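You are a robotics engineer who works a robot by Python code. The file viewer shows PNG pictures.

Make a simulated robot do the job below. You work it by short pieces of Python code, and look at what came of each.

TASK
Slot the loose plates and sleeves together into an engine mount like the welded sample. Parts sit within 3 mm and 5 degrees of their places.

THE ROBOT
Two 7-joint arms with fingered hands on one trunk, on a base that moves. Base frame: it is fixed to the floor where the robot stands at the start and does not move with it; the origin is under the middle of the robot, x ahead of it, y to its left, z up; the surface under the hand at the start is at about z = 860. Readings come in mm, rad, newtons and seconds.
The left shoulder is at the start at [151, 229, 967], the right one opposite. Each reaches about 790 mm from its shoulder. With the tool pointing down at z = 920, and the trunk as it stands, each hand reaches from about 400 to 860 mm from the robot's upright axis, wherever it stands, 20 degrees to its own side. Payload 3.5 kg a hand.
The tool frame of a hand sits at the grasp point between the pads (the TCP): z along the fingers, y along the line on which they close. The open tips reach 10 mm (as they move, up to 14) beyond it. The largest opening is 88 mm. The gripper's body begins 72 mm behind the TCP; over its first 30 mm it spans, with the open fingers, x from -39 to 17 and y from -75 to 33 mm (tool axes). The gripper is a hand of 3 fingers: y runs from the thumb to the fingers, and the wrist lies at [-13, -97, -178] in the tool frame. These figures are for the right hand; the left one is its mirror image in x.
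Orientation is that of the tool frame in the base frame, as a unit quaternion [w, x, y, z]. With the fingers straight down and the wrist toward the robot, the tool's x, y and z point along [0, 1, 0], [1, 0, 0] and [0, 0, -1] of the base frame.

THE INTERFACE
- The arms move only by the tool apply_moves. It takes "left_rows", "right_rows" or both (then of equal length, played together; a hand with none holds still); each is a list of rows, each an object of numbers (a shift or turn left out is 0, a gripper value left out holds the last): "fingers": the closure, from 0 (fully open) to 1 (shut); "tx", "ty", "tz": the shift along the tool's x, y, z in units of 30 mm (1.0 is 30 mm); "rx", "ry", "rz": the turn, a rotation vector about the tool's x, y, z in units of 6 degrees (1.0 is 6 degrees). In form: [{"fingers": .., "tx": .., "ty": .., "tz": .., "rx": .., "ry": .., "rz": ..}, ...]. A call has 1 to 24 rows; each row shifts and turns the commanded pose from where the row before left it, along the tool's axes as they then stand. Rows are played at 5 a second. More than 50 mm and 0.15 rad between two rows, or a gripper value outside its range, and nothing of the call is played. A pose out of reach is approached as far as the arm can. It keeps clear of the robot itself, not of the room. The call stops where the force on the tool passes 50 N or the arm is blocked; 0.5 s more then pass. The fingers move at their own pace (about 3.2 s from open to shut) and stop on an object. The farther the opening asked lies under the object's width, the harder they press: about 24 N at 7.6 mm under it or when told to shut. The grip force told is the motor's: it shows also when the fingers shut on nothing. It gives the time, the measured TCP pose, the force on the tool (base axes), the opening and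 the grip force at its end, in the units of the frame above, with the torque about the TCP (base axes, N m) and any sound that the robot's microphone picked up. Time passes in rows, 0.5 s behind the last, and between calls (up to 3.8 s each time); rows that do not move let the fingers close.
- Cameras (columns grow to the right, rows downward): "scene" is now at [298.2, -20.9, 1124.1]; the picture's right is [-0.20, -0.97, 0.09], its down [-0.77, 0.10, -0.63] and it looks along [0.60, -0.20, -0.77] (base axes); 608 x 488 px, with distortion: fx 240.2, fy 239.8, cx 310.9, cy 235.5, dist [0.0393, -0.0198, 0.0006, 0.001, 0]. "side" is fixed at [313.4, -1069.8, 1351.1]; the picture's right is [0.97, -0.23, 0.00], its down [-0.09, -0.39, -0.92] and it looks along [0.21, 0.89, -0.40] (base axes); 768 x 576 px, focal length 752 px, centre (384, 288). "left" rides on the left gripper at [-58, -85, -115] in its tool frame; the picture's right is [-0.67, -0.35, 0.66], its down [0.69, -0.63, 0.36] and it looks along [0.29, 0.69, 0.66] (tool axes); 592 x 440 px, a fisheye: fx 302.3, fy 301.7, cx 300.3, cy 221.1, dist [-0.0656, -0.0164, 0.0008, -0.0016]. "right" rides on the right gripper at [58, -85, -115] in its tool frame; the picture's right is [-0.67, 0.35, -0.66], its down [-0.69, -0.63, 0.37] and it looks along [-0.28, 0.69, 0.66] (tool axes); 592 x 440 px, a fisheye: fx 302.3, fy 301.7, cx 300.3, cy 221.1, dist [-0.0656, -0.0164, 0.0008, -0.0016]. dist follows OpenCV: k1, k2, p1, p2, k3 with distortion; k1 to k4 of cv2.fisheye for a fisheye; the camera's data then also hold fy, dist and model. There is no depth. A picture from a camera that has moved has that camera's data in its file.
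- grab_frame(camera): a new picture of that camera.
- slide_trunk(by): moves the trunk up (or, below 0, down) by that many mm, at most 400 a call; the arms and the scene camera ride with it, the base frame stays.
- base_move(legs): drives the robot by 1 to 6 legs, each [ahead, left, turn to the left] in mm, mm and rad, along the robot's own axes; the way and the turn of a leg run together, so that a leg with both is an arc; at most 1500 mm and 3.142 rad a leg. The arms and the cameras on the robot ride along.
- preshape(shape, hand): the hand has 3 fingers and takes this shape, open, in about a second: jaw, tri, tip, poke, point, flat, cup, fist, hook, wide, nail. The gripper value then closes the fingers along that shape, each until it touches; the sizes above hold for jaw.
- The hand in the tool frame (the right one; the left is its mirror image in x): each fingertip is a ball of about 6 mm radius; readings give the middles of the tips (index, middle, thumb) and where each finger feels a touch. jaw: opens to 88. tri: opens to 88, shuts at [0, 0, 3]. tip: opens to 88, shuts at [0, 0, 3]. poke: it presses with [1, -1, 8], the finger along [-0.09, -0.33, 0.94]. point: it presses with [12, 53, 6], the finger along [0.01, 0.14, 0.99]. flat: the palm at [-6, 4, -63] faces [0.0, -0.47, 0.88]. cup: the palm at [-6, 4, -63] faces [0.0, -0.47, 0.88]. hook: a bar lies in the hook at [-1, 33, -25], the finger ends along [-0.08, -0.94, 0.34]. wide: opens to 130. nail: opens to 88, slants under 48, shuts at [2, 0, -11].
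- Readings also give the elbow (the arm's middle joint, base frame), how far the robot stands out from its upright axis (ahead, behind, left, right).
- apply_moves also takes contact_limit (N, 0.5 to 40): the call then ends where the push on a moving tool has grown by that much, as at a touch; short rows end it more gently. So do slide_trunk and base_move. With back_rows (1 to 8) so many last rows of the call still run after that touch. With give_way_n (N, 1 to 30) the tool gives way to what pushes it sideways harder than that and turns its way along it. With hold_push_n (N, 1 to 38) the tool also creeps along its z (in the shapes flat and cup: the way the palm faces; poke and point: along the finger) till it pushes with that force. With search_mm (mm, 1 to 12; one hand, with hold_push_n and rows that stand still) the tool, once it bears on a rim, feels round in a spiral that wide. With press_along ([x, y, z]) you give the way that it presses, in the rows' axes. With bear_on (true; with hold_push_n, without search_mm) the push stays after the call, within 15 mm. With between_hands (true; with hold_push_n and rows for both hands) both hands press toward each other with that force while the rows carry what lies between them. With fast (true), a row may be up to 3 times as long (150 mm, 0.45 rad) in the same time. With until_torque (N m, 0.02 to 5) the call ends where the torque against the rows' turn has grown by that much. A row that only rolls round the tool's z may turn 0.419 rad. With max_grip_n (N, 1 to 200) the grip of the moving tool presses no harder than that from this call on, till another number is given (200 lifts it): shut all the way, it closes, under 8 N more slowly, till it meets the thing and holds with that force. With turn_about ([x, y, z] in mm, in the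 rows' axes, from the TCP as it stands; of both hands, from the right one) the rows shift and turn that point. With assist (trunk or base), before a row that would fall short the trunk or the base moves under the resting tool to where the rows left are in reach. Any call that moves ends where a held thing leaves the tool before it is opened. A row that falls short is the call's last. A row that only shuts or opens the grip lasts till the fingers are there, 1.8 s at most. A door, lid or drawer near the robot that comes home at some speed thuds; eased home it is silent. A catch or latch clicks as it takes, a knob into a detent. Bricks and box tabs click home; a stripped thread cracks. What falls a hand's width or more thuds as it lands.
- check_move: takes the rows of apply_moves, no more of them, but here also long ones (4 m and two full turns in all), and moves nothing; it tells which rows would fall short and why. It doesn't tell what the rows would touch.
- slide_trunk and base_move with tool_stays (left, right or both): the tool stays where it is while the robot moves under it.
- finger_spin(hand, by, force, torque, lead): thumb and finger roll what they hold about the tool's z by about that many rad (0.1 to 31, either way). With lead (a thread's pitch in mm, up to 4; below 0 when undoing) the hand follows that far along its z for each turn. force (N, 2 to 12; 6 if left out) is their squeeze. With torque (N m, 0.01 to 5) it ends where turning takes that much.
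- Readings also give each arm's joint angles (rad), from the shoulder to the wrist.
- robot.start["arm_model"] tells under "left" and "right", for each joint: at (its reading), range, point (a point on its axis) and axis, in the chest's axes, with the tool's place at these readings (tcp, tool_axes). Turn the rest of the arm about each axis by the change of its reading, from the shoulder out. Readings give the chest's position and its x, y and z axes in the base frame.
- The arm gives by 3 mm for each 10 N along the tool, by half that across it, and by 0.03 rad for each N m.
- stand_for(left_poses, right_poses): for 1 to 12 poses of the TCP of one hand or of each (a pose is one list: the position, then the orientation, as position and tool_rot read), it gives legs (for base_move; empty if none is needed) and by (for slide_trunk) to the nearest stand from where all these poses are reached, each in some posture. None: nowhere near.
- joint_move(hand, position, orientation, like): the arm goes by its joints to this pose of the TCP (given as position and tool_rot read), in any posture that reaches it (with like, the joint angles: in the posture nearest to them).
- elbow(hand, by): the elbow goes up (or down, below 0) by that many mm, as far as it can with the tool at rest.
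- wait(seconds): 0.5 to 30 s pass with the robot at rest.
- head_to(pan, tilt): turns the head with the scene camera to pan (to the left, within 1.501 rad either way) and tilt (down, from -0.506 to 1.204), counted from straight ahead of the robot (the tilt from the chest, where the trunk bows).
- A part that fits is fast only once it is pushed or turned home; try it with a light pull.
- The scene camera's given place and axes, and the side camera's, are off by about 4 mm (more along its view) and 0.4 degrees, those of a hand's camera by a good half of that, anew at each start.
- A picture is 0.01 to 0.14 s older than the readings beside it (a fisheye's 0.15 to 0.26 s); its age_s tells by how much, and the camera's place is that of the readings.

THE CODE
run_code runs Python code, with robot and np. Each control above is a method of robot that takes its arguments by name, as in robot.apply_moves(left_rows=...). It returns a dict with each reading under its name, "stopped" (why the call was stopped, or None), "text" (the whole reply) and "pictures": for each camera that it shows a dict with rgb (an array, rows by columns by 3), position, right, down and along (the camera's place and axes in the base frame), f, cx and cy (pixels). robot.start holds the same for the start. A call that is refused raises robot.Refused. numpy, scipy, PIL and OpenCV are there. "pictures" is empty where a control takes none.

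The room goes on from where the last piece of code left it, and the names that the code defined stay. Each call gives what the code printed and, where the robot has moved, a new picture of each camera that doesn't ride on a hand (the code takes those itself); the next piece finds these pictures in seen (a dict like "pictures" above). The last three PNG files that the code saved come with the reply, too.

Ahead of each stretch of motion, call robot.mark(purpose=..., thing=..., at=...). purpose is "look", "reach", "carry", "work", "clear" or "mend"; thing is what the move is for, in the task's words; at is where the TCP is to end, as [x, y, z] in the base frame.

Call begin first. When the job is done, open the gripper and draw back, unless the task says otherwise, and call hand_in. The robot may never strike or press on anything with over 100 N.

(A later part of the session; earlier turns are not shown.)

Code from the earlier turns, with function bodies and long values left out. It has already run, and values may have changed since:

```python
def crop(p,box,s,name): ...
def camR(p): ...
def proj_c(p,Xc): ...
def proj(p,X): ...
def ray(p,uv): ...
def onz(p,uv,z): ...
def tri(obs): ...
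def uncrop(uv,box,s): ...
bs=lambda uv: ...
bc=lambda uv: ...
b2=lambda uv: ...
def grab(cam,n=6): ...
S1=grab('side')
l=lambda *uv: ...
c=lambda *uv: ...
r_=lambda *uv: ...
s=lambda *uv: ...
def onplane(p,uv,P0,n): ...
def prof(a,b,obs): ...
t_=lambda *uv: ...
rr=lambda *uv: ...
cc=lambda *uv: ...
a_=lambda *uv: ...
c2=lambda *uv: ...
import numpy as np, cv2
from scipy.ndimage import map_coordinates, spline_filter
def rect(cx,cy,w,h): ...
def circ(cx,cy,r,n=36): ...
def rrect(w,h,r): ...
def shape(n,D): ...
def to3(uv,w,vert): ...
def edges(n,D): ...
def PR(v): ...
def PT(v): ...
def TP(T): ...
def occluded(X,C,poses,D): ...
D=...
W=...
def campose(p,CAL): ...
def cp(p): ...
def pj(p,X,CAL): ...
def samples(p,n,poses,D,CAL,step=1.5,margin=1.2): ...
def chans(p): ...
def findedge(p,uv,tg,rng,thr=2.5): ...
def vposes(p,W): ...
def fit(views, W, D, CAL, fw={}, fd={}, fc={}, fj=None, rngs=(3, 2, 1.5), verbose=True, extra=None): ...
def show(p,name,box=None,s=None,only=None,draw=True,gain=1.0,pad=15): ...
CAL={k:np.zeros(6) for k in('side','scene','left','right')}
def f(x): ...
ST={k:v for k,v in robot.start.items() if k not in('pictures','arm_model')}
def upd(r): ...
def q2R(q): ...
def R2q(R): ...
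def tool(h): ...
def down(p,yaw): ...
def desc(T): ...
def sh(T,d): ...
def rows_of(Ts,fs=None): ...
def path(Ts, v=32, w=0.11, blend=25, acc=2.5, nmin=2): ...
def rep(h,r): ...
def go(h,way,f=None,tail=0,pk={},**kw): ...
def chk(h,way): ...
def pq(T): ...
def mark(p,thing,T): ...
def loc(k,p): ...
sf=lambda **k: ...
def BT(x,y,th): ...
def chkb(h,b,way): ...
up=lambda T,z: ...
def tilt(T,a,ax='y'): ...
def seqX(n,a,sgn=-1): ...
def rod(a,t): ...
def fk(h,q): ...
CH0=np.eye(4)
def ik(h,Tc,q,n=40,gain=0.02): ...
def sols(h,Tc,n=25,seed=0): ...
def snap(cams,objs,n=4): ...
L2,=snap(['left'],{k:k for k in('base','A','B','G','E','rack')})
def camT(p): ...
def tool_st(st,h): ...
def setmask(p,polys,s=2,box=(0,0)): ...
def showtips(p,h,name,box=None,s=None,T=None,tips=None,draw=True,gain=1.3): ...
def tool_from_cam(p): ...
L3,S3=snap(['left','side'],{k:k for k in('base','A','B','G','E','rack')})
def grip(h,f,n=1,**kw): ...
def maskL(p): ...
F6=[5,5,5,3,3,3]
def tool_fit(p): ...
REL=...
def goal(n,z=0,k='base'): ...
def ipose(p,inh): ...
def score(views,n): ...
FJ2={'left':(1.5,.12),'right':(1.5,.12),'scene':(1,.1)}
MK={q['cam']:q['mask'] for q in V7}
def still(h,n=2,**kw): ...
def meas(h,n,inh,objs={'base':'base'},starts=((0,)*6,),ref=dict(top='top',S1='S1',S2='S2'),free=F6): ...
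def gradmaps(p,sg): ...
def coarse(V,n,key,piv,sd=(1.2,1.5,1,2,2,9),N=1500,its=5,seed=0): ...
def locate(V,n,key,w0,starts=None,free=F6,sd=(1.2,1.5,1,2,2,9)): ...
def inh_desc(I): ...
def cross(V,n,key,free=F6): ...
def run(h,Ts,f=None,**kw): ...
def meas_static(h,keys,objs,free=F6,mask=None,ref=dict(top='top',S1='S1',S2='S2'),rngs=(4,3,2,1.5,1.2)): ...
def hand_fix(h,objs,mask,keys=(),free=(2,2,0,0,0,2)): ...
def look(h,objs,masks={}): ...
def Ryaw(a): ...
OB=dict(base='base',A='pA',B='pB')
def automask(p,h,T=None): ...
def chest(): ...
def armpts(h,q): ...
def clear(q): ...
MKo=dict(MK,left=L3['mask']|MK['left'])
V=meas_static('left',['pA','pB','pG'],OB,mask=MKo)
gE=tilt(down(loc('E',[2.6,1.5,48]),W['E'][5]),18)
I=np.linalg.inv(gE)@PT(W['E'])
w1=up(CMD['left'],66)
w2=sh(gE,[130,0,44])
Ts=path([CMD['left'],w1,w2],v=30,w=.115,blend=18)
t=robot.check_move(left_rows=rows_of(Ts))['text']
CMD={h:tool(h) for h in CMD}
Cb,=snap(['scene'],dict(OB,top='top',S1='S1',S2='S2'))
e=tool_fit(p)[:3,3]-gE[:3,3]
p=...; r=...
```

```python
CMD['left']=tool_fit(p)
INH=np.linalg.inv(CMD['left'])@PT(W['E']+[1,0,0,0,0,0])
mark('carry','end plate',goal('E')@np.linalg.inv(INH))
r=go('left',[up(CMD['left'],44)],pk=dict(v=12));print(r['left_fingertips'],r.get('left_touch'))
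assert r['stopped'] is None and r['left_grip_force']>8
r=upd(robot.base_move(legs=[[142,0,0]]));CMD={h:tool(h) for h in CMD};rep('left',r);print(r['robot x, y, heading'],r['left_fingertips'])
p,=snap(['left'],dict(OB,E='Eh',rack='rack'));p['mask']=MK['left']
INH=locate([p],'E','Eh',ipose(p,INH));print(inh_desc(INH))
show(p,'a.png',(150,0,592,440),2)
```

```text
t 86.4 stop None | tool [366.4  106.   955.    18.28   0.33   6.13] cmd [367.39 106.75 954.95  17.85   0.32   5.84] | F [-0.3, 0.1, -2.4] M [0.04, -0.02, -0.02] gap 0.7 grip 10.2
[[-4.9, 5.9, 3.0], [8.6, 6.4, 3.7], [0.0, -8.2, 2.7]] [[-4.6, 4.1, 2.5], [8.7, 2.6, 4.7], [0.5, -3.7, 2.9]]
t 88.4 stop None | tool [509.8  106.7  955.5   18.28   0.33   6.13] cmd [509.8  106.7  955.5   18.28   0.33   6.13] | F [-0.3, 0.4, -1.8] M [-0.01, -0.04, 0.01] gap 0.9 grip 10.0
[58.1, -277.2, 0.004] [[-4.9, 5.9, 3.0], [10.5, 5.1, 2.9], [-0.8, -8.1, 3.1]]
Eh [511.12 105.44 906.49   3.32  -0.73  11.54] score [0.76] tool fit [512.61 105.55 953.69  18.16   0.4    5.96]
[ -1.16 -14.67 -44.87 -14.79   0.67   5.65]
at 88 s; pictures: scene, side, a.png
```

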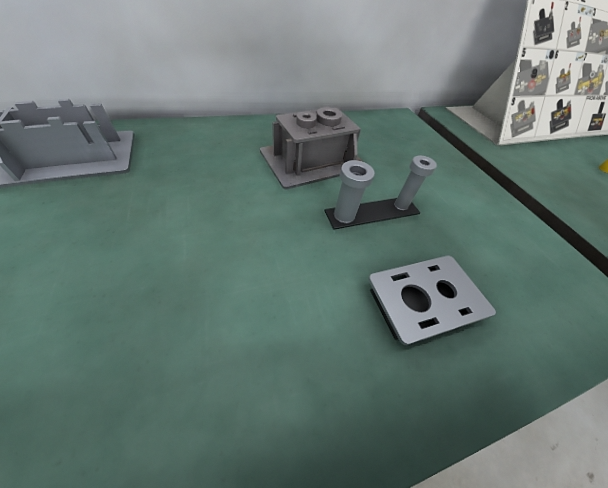

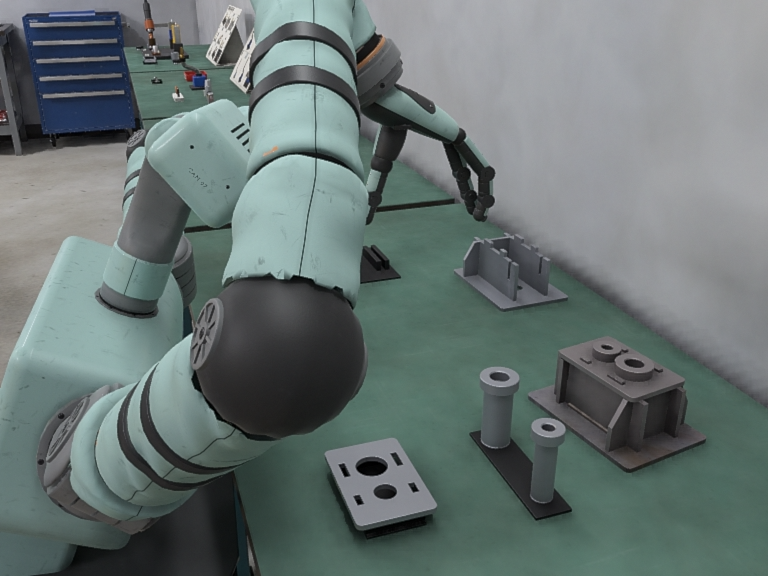

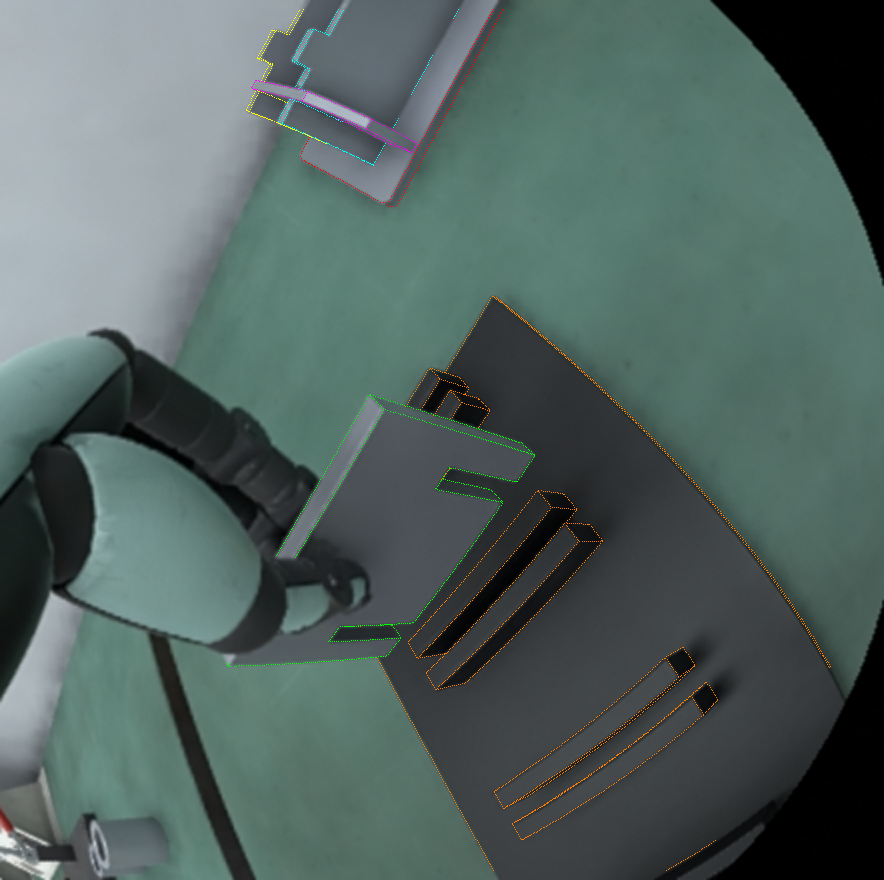

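```python
CMD['left']=tool_fit(p)
REL['E'][1]=-49.7;REL['E'][0]=-.25
tE=goal('E',73)@np.linalg.inv(INH)
w2=Ryaw(25)@tE;w2[:3,3]=tE[:3,3]+[-95,5,12]
Ts=path([CMD['left'],w2,tE],v=26,w=0.11,blend=50,acc=3)[1:];print(len(Ts));print(np.array([desc(T)[[0,1,2,5]] for T in Ts]).round().tolist())
Ts+=[Ts[-1]]*min(3,24-len(Ts))
t=robot.check_move(left_rows=rows_of([CMD['left']]+Ts))['text'];print(t);assert t.startswith('every')
r=run('left',Ts);print(r['left_joint angles'],r['left_elbow'])
MK['sidex']=automask(S1,'right')
V,INH,key=meas('left','E',INH,objs=OB);print('   INH',inh_desc(INH));cross(V,'E',key)
on=['base','A','B','G','E'];print(show(V[0],'a.png',only=on),show(V[1],'b.png',only=on),show(V[2],'c.png',only=on))
```

```text
18
[[516.0, 102.0, 955.0, 5.0], [524.0, 94.0, 957.0, 1.0], [538.0, 80.0, 960.0, -4.0], [553.0, 65.0, 964.0, -10.0], [568.0, 50.0, 968.0, -17.0], [582.0, 35.0, 972.0, -23.0], [597.0, 20.0, 976.0, -29.0], [612.0, 5.0, 980.0, -35.0], [627.0, -10.0, 984.0, -41.0], [642.0, -25.0, 988.0, -47.0], [657.0, -40.0, 992.0, -53.0], [674.0, -51.0, 994.0, -59.0], [693.0, -60.0, 995.0, -65.0], [714.0, -64.0, 993.0, -72.0], [737.0, -66.0, 991.0, -78.0], [757.0, -67.0, 988.0, -83.0], [769.0, -68.0, 987.0, -86.0], [774.0, -68.0, 986.0, -87.0]]
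every row is in reach
left fingertips at the last pose, as now bent (base frame): [[769.0, -73.0, 983.0], [783.0, -71.0, 987.0], [772.0, -59.0, 985.0]]
t 92.7 stop None | tool [772.6  -69.4  988.2   14.97   0.86 -86.88] cmd [773.86 -67.81 986.11  14.79   0.8  -87.37] | F [-0.1, 0.2, -1.4] M [0.01, -0.02, 0.0] gap 1.5 grip 10.3
[[-6.3, 6.0, 2.6], [8.8, 4.7, 3.5], [0.0, -8.2, 3.4]] [0.23, 0.12, -2.23] []
[2.059, 0.972, -0.843, 0.843, 2.499, -1.976, -0.492] [482.0, 74.1, 1028.7]
E32 [766.16 -67.31 940.59  -0.93  -0.2  -84.7 ] score [0.78 0.77 0.83 0.87] tool fit [769.91 -69.24 987.52  14.87   0.71 -87.17]
in-hand change [-0.47 -0.94  0.19 -1.   -0.1  -3.16] | err [ 0.47 -5.01 74.59 -0.93 -0.2  -2.97]
   INH [ -1.54 -15.57 -44.44 -15.81  -0.24   2.62]
[0] [ 0.51 -5.06 74.56 -0.89 -0.32 -3.1 ]
[1, 2, 3] [ 0.18 -4.89 74.74 -1.25  0.12 -2.72]
((259, 184, 583, 440), 3) ((438, 195, 582, 326), 7) ((0, 35, 148, 202), 5)
at 93 s; pictures: scene, side, a.png, b.png, c.png
```

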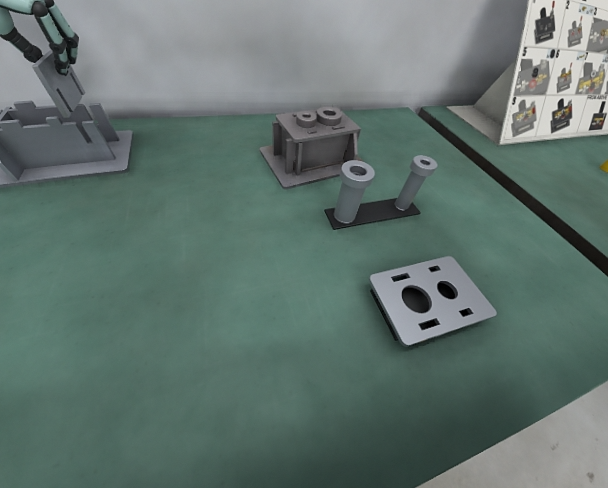

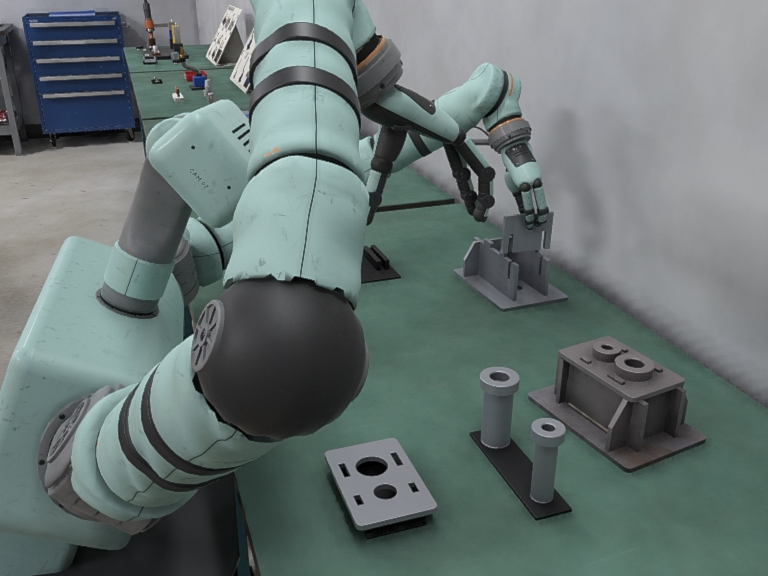

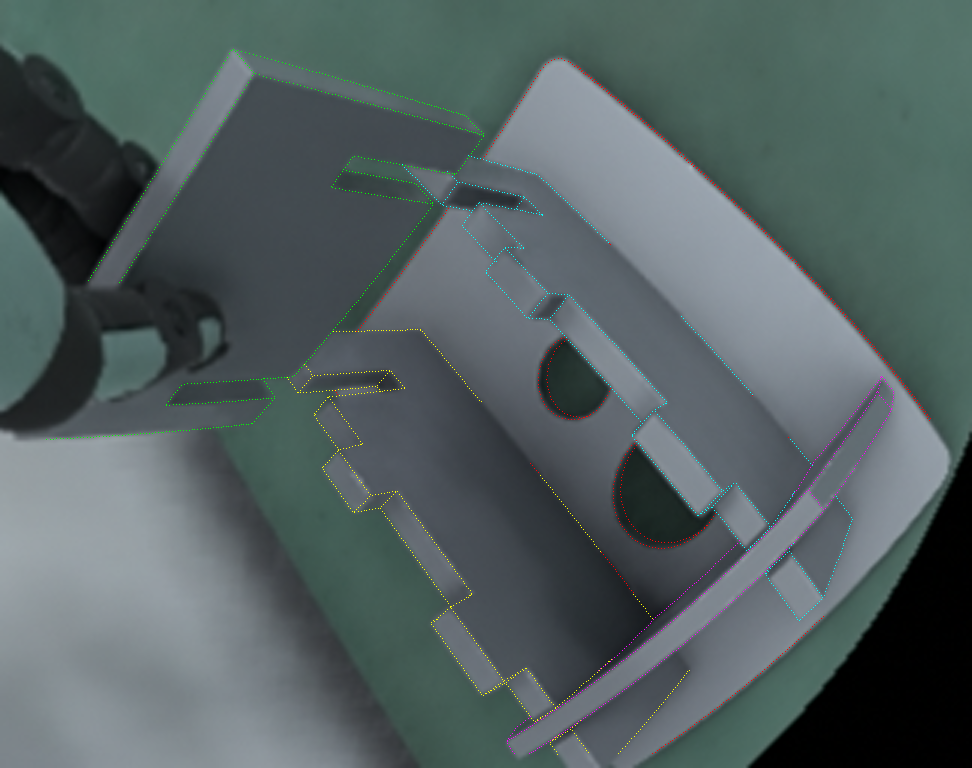

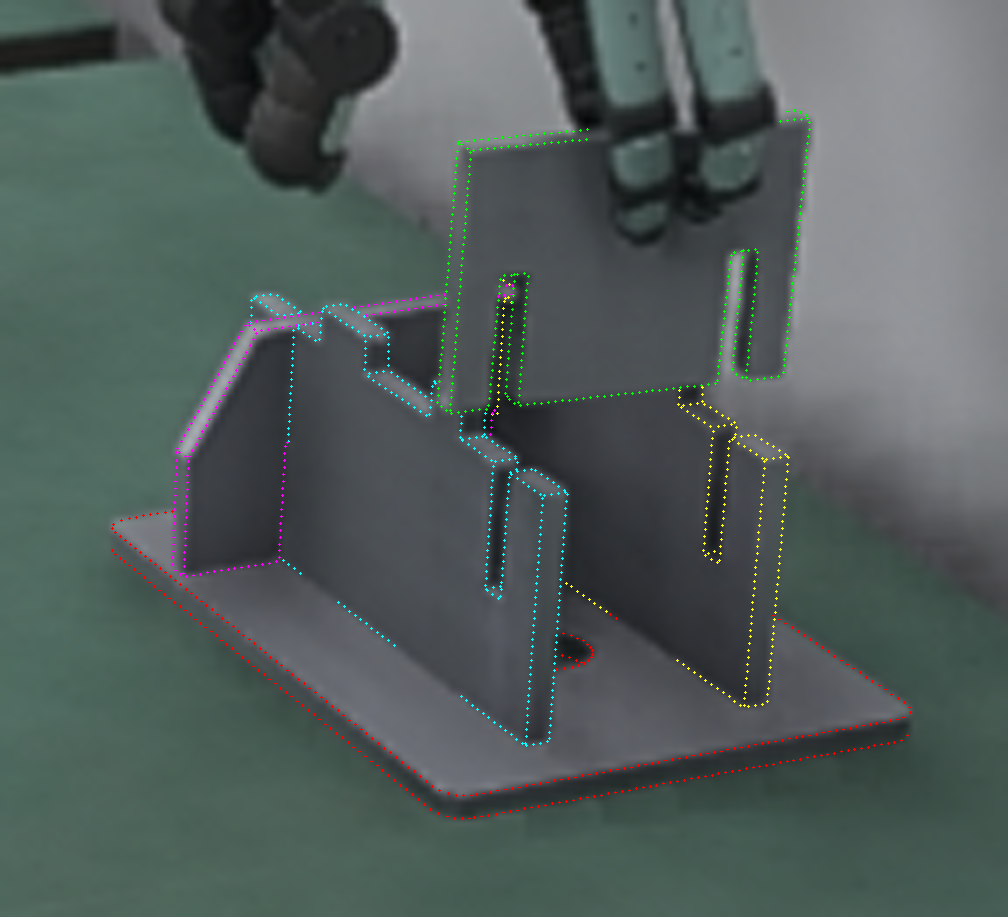

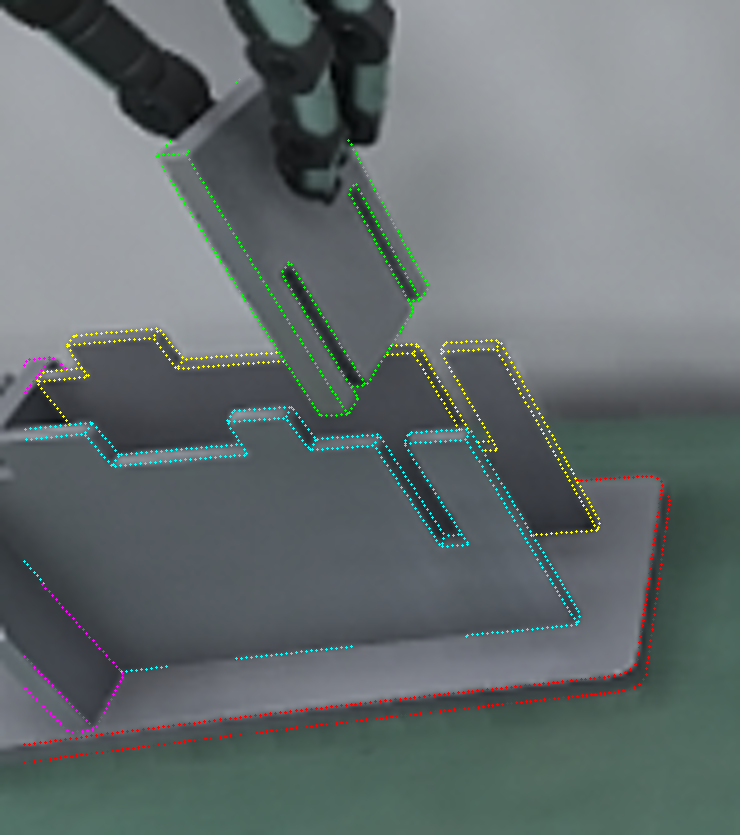

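```python
fit(V,W,D,CAL,{key:F6,'pA':F6,'pB':F6},{k:.3 for k in('El',)},{},fj=FJ2,rngs=(1.5,1.2))
INH=np.linalg.inv(tool_fit(V[0]))@PT(W[key]);Bi=np.linalg.inv(PT(W['base']))
nn=np.array([(Bi@np.r_[loc(k,[0,-D['ny'],z]),1])[:3] for k in('pA','pB') for z in(59.6,30)]);print(nn)
REL['E'][:2]=nn.mean(0)[:2]
CMD['left']=tool_fit(V[0])
r=go('left',[goal('E',68)@np.linalg.inv(INH),goal('E',63.5)@np.linalg.inv(INH)],tail=3,pk=dict(v=6,w=0.05));print(r['left_joint angles'],r['left_elbow'])
V,INH,key=meas('left','E',INH,objs=OB);print('   INH',inh_desc(INH));cross(V,'E',key)
show(V[0],'a.png',only=on);show(V[1],'b.png',only=on)
```

```text
| left: base 436/0.35 A 408/0.14 B 433/0.15 G 302/0.15 E 439/0.17 | side: base 203/0.11 A 112/0.17 B 152/0.16 G 98/0.24 E 182/0.16 top 505/0.09 S1 213/0.15 S2 195/0.14 | scene: base 221/0.21 A 193/0.20 B 253/0.13 G 48/0.22 E 194/0.10 top 538/0.14 S1 179/0.15 S2 166/0.14 | right: base 128/0.11 A 71/0.23 B 101/0.16 G 63/0.21 E 101/0.09 top 522/0.07 S1 152/0.20 S2 146/0.19
E32 [766.46 -66.93 940.5   -1.11  -0.31 -84.59] +- [0.1  0.09 0.1  0.1  0.11 0.07]
pA [791.54 -12.68 866.22  -0.25  -0.07   8.29] +- [0.11 0.1  0.14 0.11 0.1  0.08]
pB [736.24 -20.48 866.39   0.03   0.03   8.46] +- [0.09 0.1  0.11 0.11 0.08 0.06]
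El=81.25(0.11)
[[ 27.65 -49.32  60.03]
 [ 27.69 -49.45  30.43]
 [-27.94 -49.37  59.97]
 [-27.95 -49.36  30.37]]
t 94.4 stop None | tool [777.   -67.2  976.5   15.94   1.09 -84.52] cmd [774.54 -68.   976.2   15.74   0.96 -84.16] | F [-0.1, 0.3, -2.8] M [0.02, 0.0, 0.03] gap 0.5 grip 9.9
[2.025, 0.991, -0.84, 0.899, 2.438, -1.902, -0.49] [478.7, 84.5, 1020.0]
E33 [771.8  -66.28 939.11   0.07  -1.34 -82.39] score [0.73 0.5  0.66 0.57] tool fit [775.13 -67.7  985.66  15.61   0.9  -84.64]
in-hand change [ 0.78  0.07  0.15  0.2  -1.28 -0.19] | err [ 0.58  0.61 73.11  0.07 -1.34 -0.66]
   INH [ -0.99 -15.59 -44.   -15.57  -1.56   2.77]
[0] [ 1.06  1.04 72.62  0.29 -1.07 -0.34]
[1, 2, 3] [-0.22  1.42 71.39 -0.31 -1.16 -0.58]
at 94 s; pictures: scene, side, a.png, b.png
```

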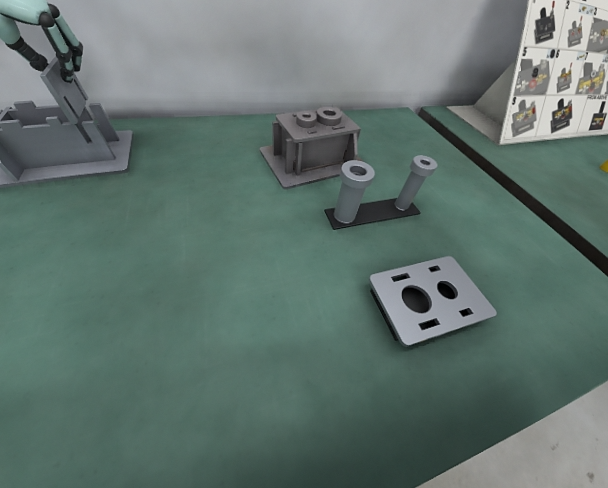

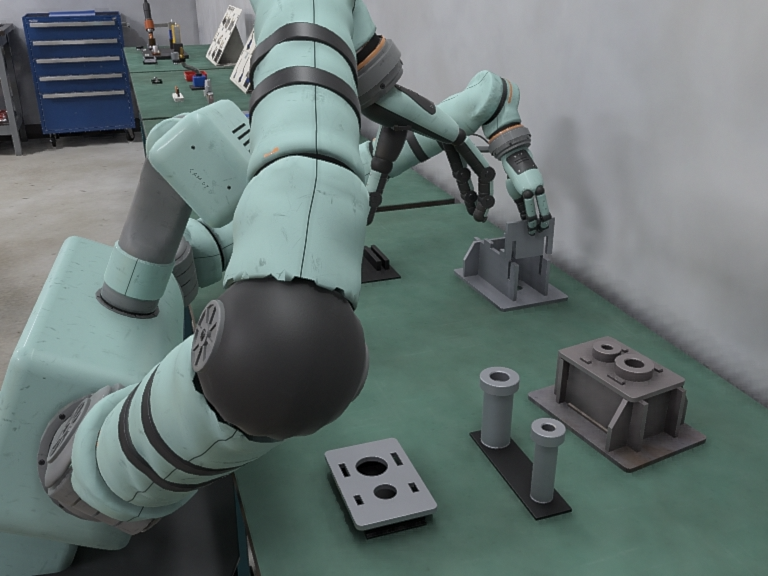

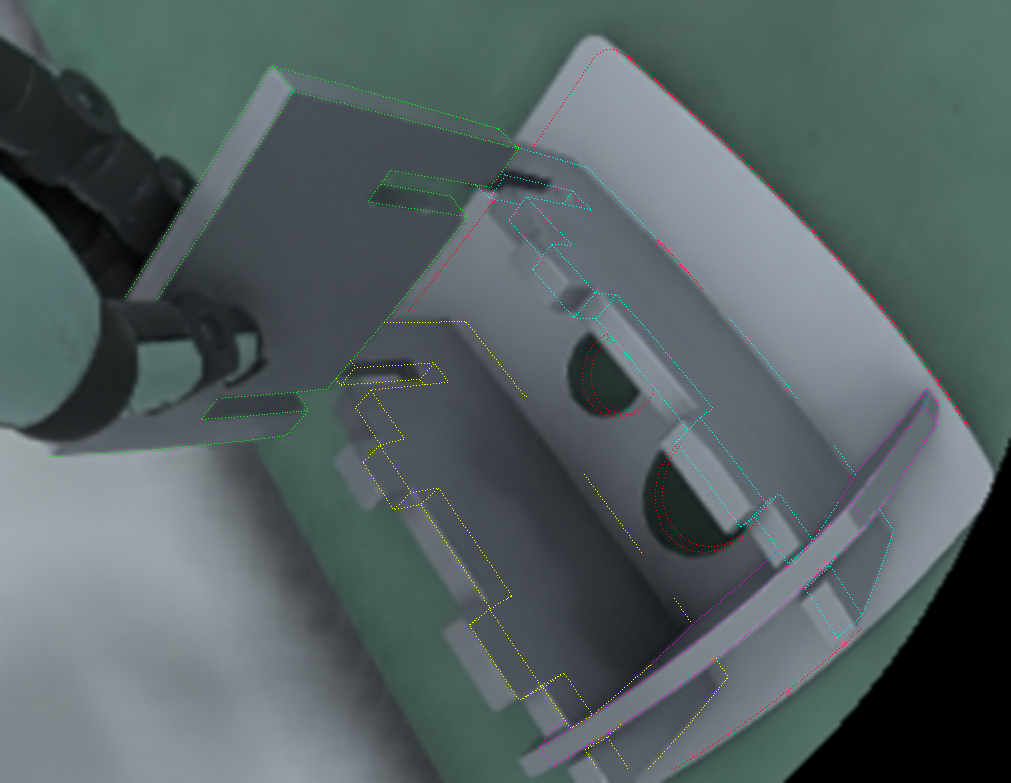

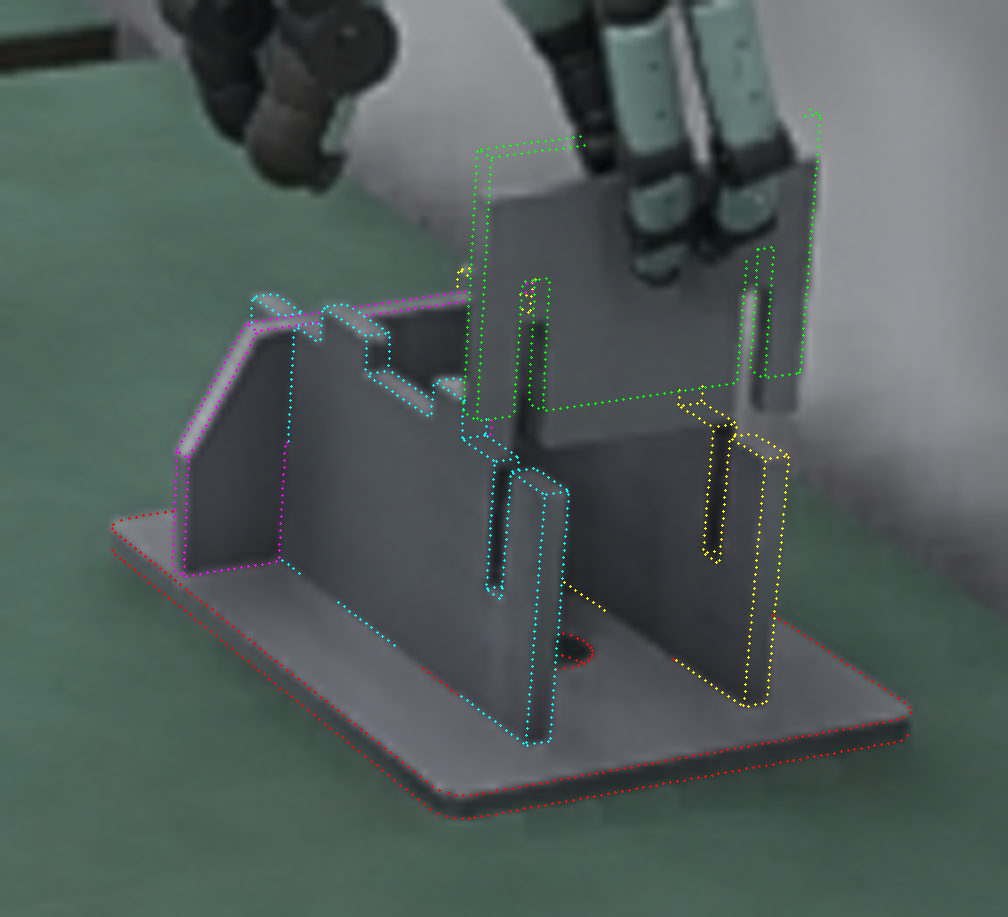

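```python
def coarse_cam(p,sd=2.5,N=800,its=4):
    rs=np.random.RandomState(1);p['dj']=np.zeros(6);ps=vposes(p,W);X=[];dX=[]
    for n,v in ps.items():
        if n in p.get('skip',()):continue
        A,B,K=edges(n,D);I,T,uv,tg=samples(p,n,ps,D,CAL,step=5)
        X.append((A[I]+(B-A)[I]*T[:,None])@PR(v).T+v[:3]);dX.append((B-A)[I]@PR(v).T*1e-3)
    X=np.vstack(X);dX=np.vstack(dX);t=pj(p,X+dX,CAL)-pj(p,X,CAL);an=np.tile(2*np.arctan2(t[:,0],-t[:,1]),N)
    mu=np.zeros(3);Cv=np.eye(3)*sd**2
    for it in range(its):
        Z=rs.multivariate_normal(mu,Cv,N);u=pj(p,(X[None]-Z[:,None]).reshape(-1,3),CAL);a,b=gradmaps(p,[2,1.3,1,1][it])
        sc=(map_coordinates(a,[u[:,1],u[:,0]],order=1)*np.cos(an)+map_coordinates(b,[u[:,1],u[:,0]],order=1)*np.sin(an)).reshape(N,-1).mean(1)
        e=Z[np.argsort(-sc)[:15]];mu=e[:5].mean(0);Cv=np.cov(e.T)+np.eye(3)*.01
    p['dj'][:3]=p['R0']@mu
def camfix(V):
    coarse_cam(V[0])
    if len(V)>1: fit(V[1:],W,D,CAL,{},{},{},fj=FJ2,rngs=(3,2),verbose=False)
    fit(V[:1],W,D,CAL,{},{},{},fj=FJ2,rngs=(2,1.5),verbose=False)
def locate(V,n,key,w0,starts=None,free=F6,sd=(1.2,1.5,1,2,2,9)):
    for q in V:q['skip']=(n,)
    W[key]=w0.copy();camfix(V)
    for q in V:q['skip']=()
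    W[key]=TP(tool_fit(V[0])@np.linalg.inv(tool_from_cam(V[0]))@PT(w0))
    coarse(V,n,key,tool_fit(V[0])[:3,3],SD.get(n,sd))
    fit(V,W,D,CAL,{key:free},{},{},fj=FJ2,rngs=(2.5,2,1.5,1.2),verbose=False)
    print(key,W[key],'score',score(V,n),'ref',[round(float(score(V[:1],k)[0]),2) for k in V[0]['objs'] if k!=n],'tool fit',desc(tool_fit(V[0])))
    return np.linalg.inv(tool_fit(V[0]))@PT(W[key])
SD={}
def hand_fix(h,objs,mask,keys=(),free=(2,2,0,0,0,2)):
    p,=snap([h],objs);p['mask']=mask;camfix([p])
    fit([p],W,D,CAL,{k:free for k in keys},{},{},fj=FJ2,rngs=(2,1.5,1.2),verbose=bool(keys))
    print('tool fit',desc(tool_fit(p)),'cam',desc(tool_from_cam(p)),{n:score([p],n) for n in objs});return p
def meas_static(h,keys,objs,free=F6,mask=None,ref=dict(top='top',S1='S1',S2='S2'),rngs=(2.5,2,1.5,1.2)):
    V=look(h,objs,MK if mask is None else mask)
    for q in V[1:]:q['objs'].update({k:v for k,v in ref.items() if k not in q['objs']})
    camfix(V)
    fit(V,W,D,CAL,{k:(free if k!='base' else [2,2,0,0,0,2]) for k in keys},{},{},fj=FJ2,rngs=rngs,verbose=False)
    for n,k in objs.items():
        if k in keys: print(n,W[k],score(V,n),('err',TP(np.linalg.inv(goal(n))@PT(W[k]))) if k.startswith('p') else '')
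    print('tool fit',desc(tool_fit(V[0])))
    return V
for q in V:q.pop('dj',None)
INH=locate(V,'E',key,ipose(V[0],INH));print('err',TP(np.linalg.inv(goal('E'))@PT(W[key])));cross(V,'E',key)
show(V[0],'a.png',only=on);show(V[1],'b.png',only=on)
```

```text
E33 [772.94 -65.35 929.37   0.25  -1.3  -82.24] score [0.74 0.68 0.84 0.78] ref [0.49, 0.74, 0.72, 0.81] tool fit [775.94 -66.62 976.18  15.71   0.83 -84.61]
err [-0.17  1.86 63.37  0.25 -1.3  -0.51]
[0] [ 0.1   2.22 62.93  0.38 -1.21 -0.34]
[1, 2, 3] [-0.37  1.47 63.62  0.07 -0.47 -0.69]
at 94 s; pictures: a.png, b.png
```

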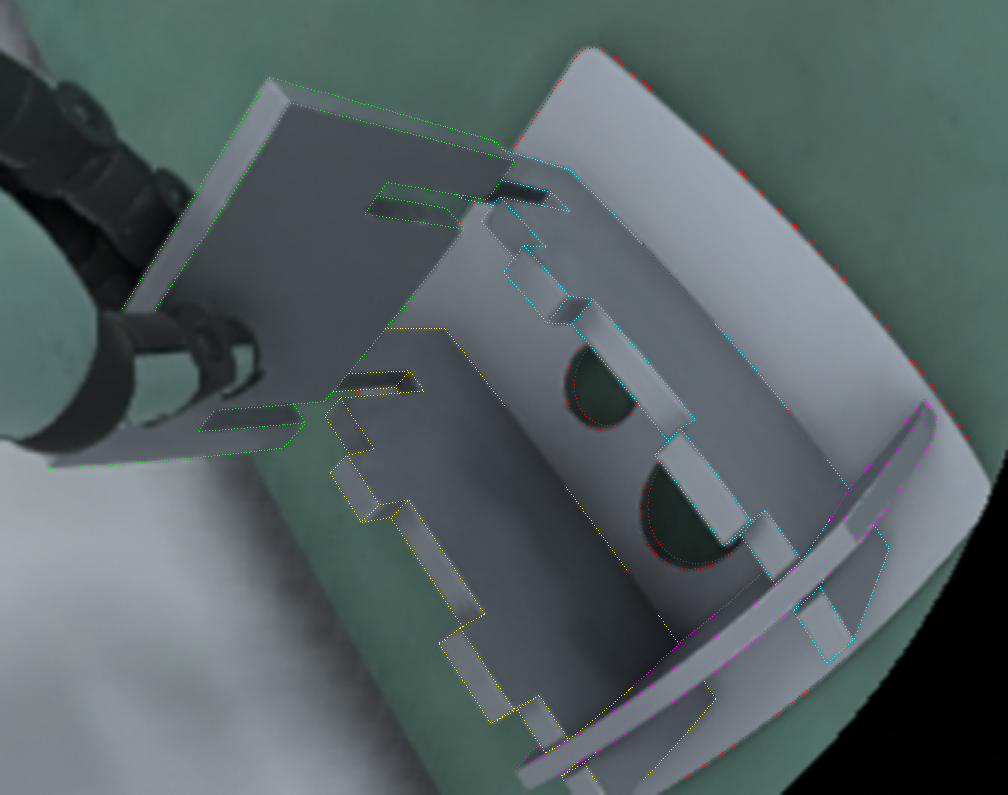

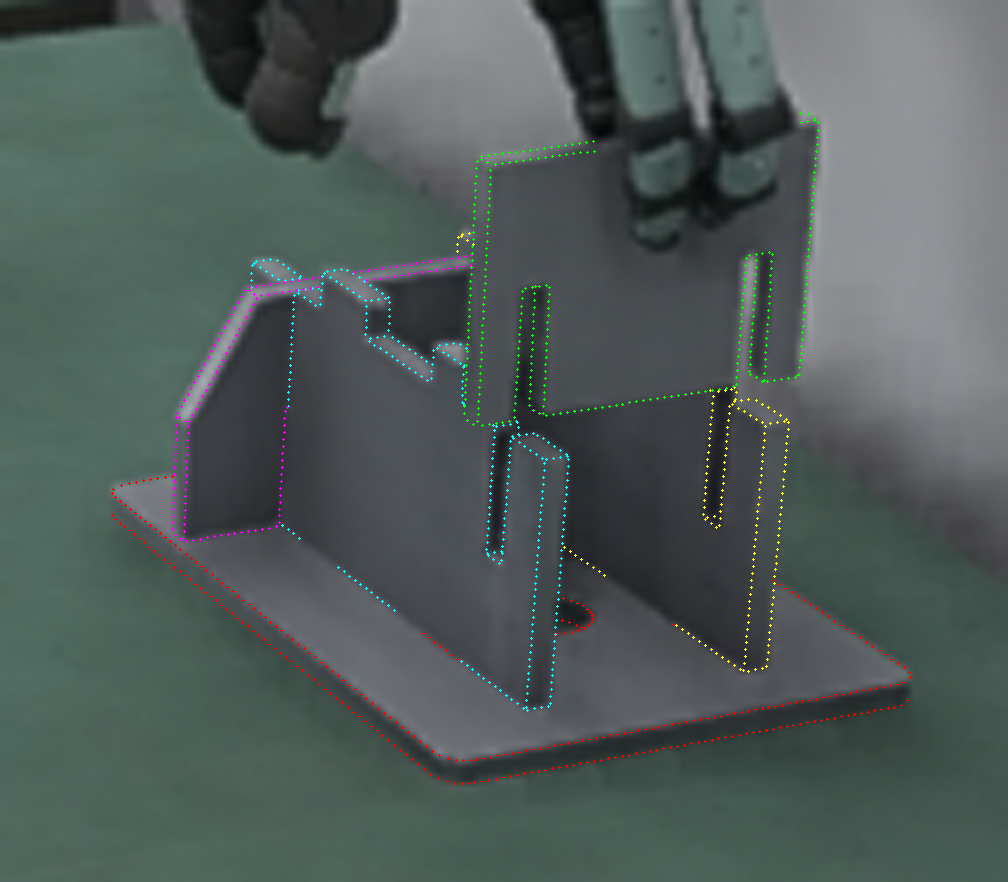

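```python
CMD['left']=tool_fit(V[0]);Ii=np.linalg.inv(INH)
mark('work','end plate',goal('E')@Ii)
r=run('left',[goal('E',z)@Ii for z in(63,62,60.7,59.2,57,53,48,43,39,36.5,36.5,36.5)],contact_limit=3.5);print(r['left_elbow'])
V,INH,key=meas('left','E',INH,objs=OB);print('   INH',inh_desc(INH));cross(V,'E',key)
show(V[0],'a.png',only=on);show(V[1],'b.png',only=on)
```

```text
t 97.0 stop None | tool [776.5  -67.8  949.4   15.8    2.49 -83.75] cmd [774.49 -68.04 949.25  15.4    2.11 -84.11] | F [-0.6, 0.4, -1.8] M [0.02, -0.01, 0.02] gap 1.1 grip 10.3
[[-6.3, 6.0, 2.6], [8.8, 4.7, 3.5], [-0.5, -8.0, 3.3]] [0.15, -0.01, -2.07] []
[479.2, 94.7, 1005.2]
E34 [771.17 -65.46 902.99  -0.03  -0.24 -80.27] score [0.73 0.7  0.69 0.73] ref [0.39, 0.7, 0.73, 0.8] tool fit [774.84 -67.28 949.75  15.51   2.27 -83.8 ]
in-hand change [ 0.49 -0.45 -0.   -0.15 -0.38  1.16] | err [-0.31  0.1  37.   -0.03 -0.24  1.46]
   INH [ -0.36 -15.85 -44.17 -15.66  -1.46   4.07]
[0] [-0.21  0.16 36.93 -0.02 -0.31  1.51]
[1, 2, 3] [-0.67 -0.32 37.16  0.06  0.9   1.31]
at 97 s; pictures: scene, side, a.png, b.png
```

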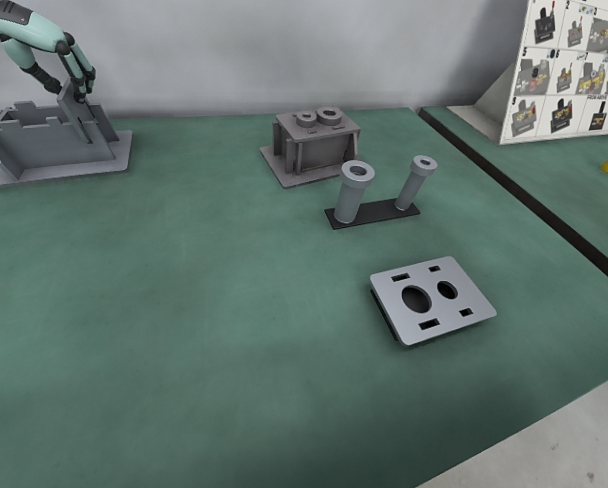

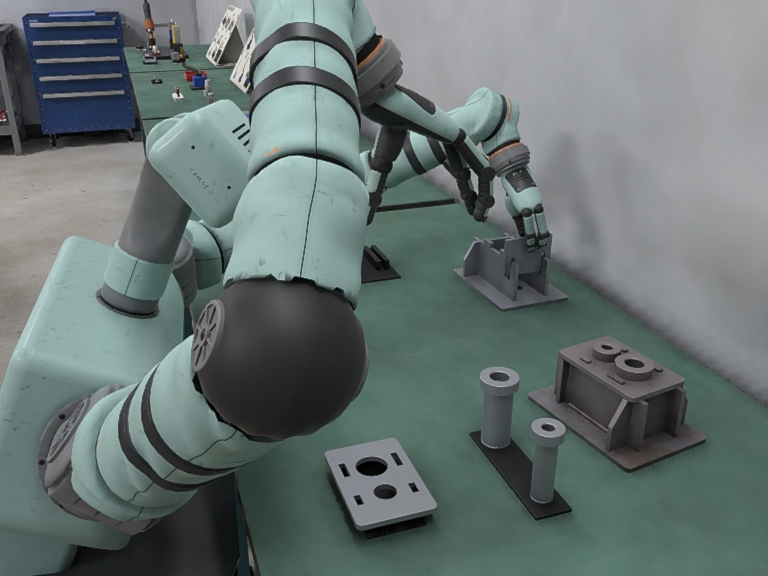

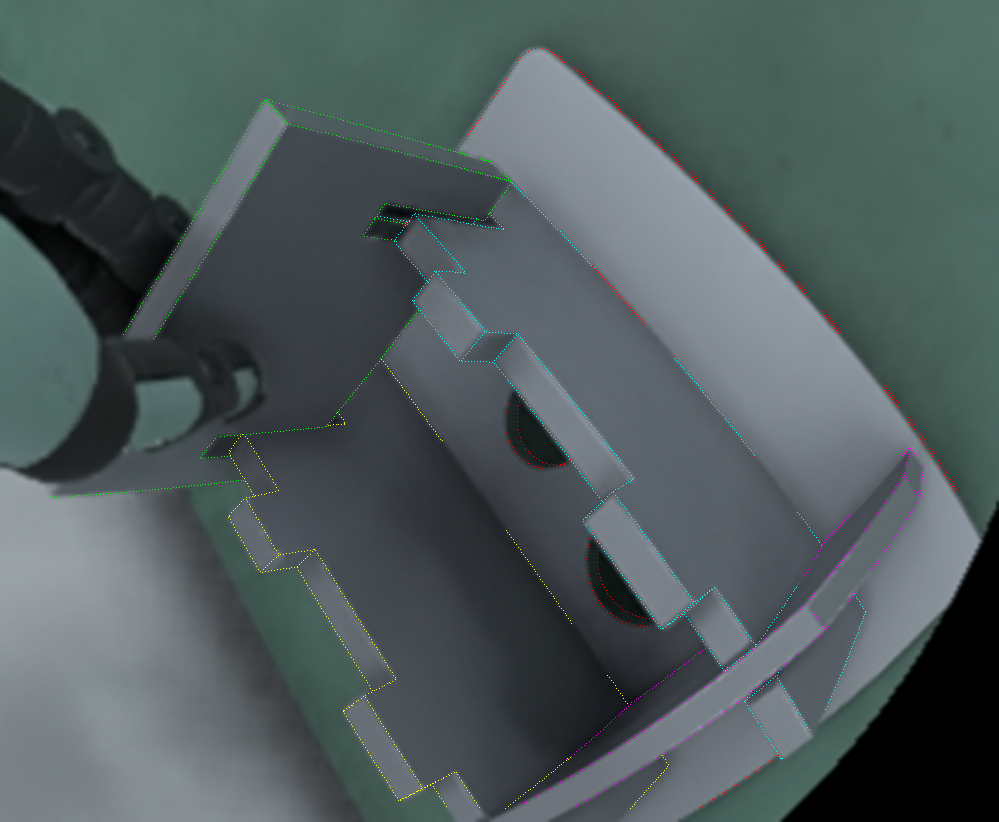

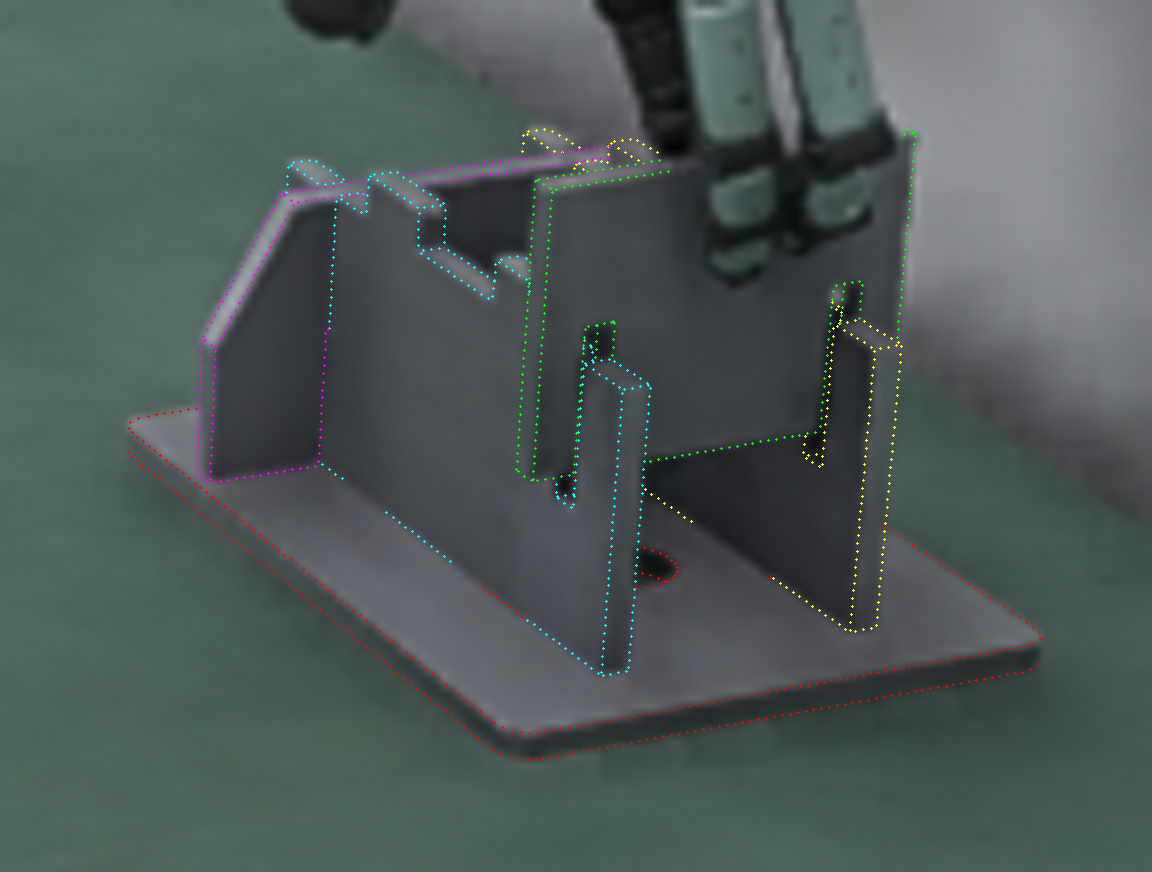

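```python
CMD['left']=tool_fit(V[0]);Ii=np.linalg.inv(INH)
r=run('left',[goal('E',z)@Ii for z in(35,33,31.3,29.6,27.5,24,20,16,12,8,5,2.5,.5,-1.2,-1.2,-1.2)],contact_limit=4.5);print(r['left_elbow'])
V,INH,key=meas('left','E',INH,objs=OB);print('   INH',inh_desc(INH));cross(V,'E',key)
show(V[0],'a.png',only=on);show(V[1],'b.png',only=on)
```

```text
t 100.4 stop None | tool [776.4  -67.5  913.3   15.78   2.67 -85.  ] cmd [774.75 -67.89 911.54  15.53   2.5  -85.26] | F [2.6, 0.0, 1.5] M [-0.04, 0.0, 0.0] gap 1.5 grip 9.9
[[-6.3, 6.0, 2.6], [8.8, 4.7, 3.5], [-0.5, -8.0, 3.3]] [1.8, 0.78, 1.08] []
[476.8, 101.6, 982.3]
E35 [770.73 -65.77 866.    -0.06  -0.04 -81.69] score [0.78 0.72 0.8  0.74] ref [0.18, 0.61, 0.7, 0.61] tool fit [773.91 -68.   912.44  15.4    2.41 -85.  ]
in-hand change [-0.13  0.59  0.3   0.07  0.04 -0.23] | err [-0.07 -0.38 -0.   -0.06 -0.04  0.04]
   INH [ -0.53 -15.22 -44.05 -15.58  -1.49   3.84]
[0] [ 0.26 -0.18 -0.04  0.09 -0.34  0.19]
[1, 2, 3] [-0.08 -0.44  0.3   0.28  0.58 -0.32]
at 100 s; pictures: scene, side, a.png, b.png
```

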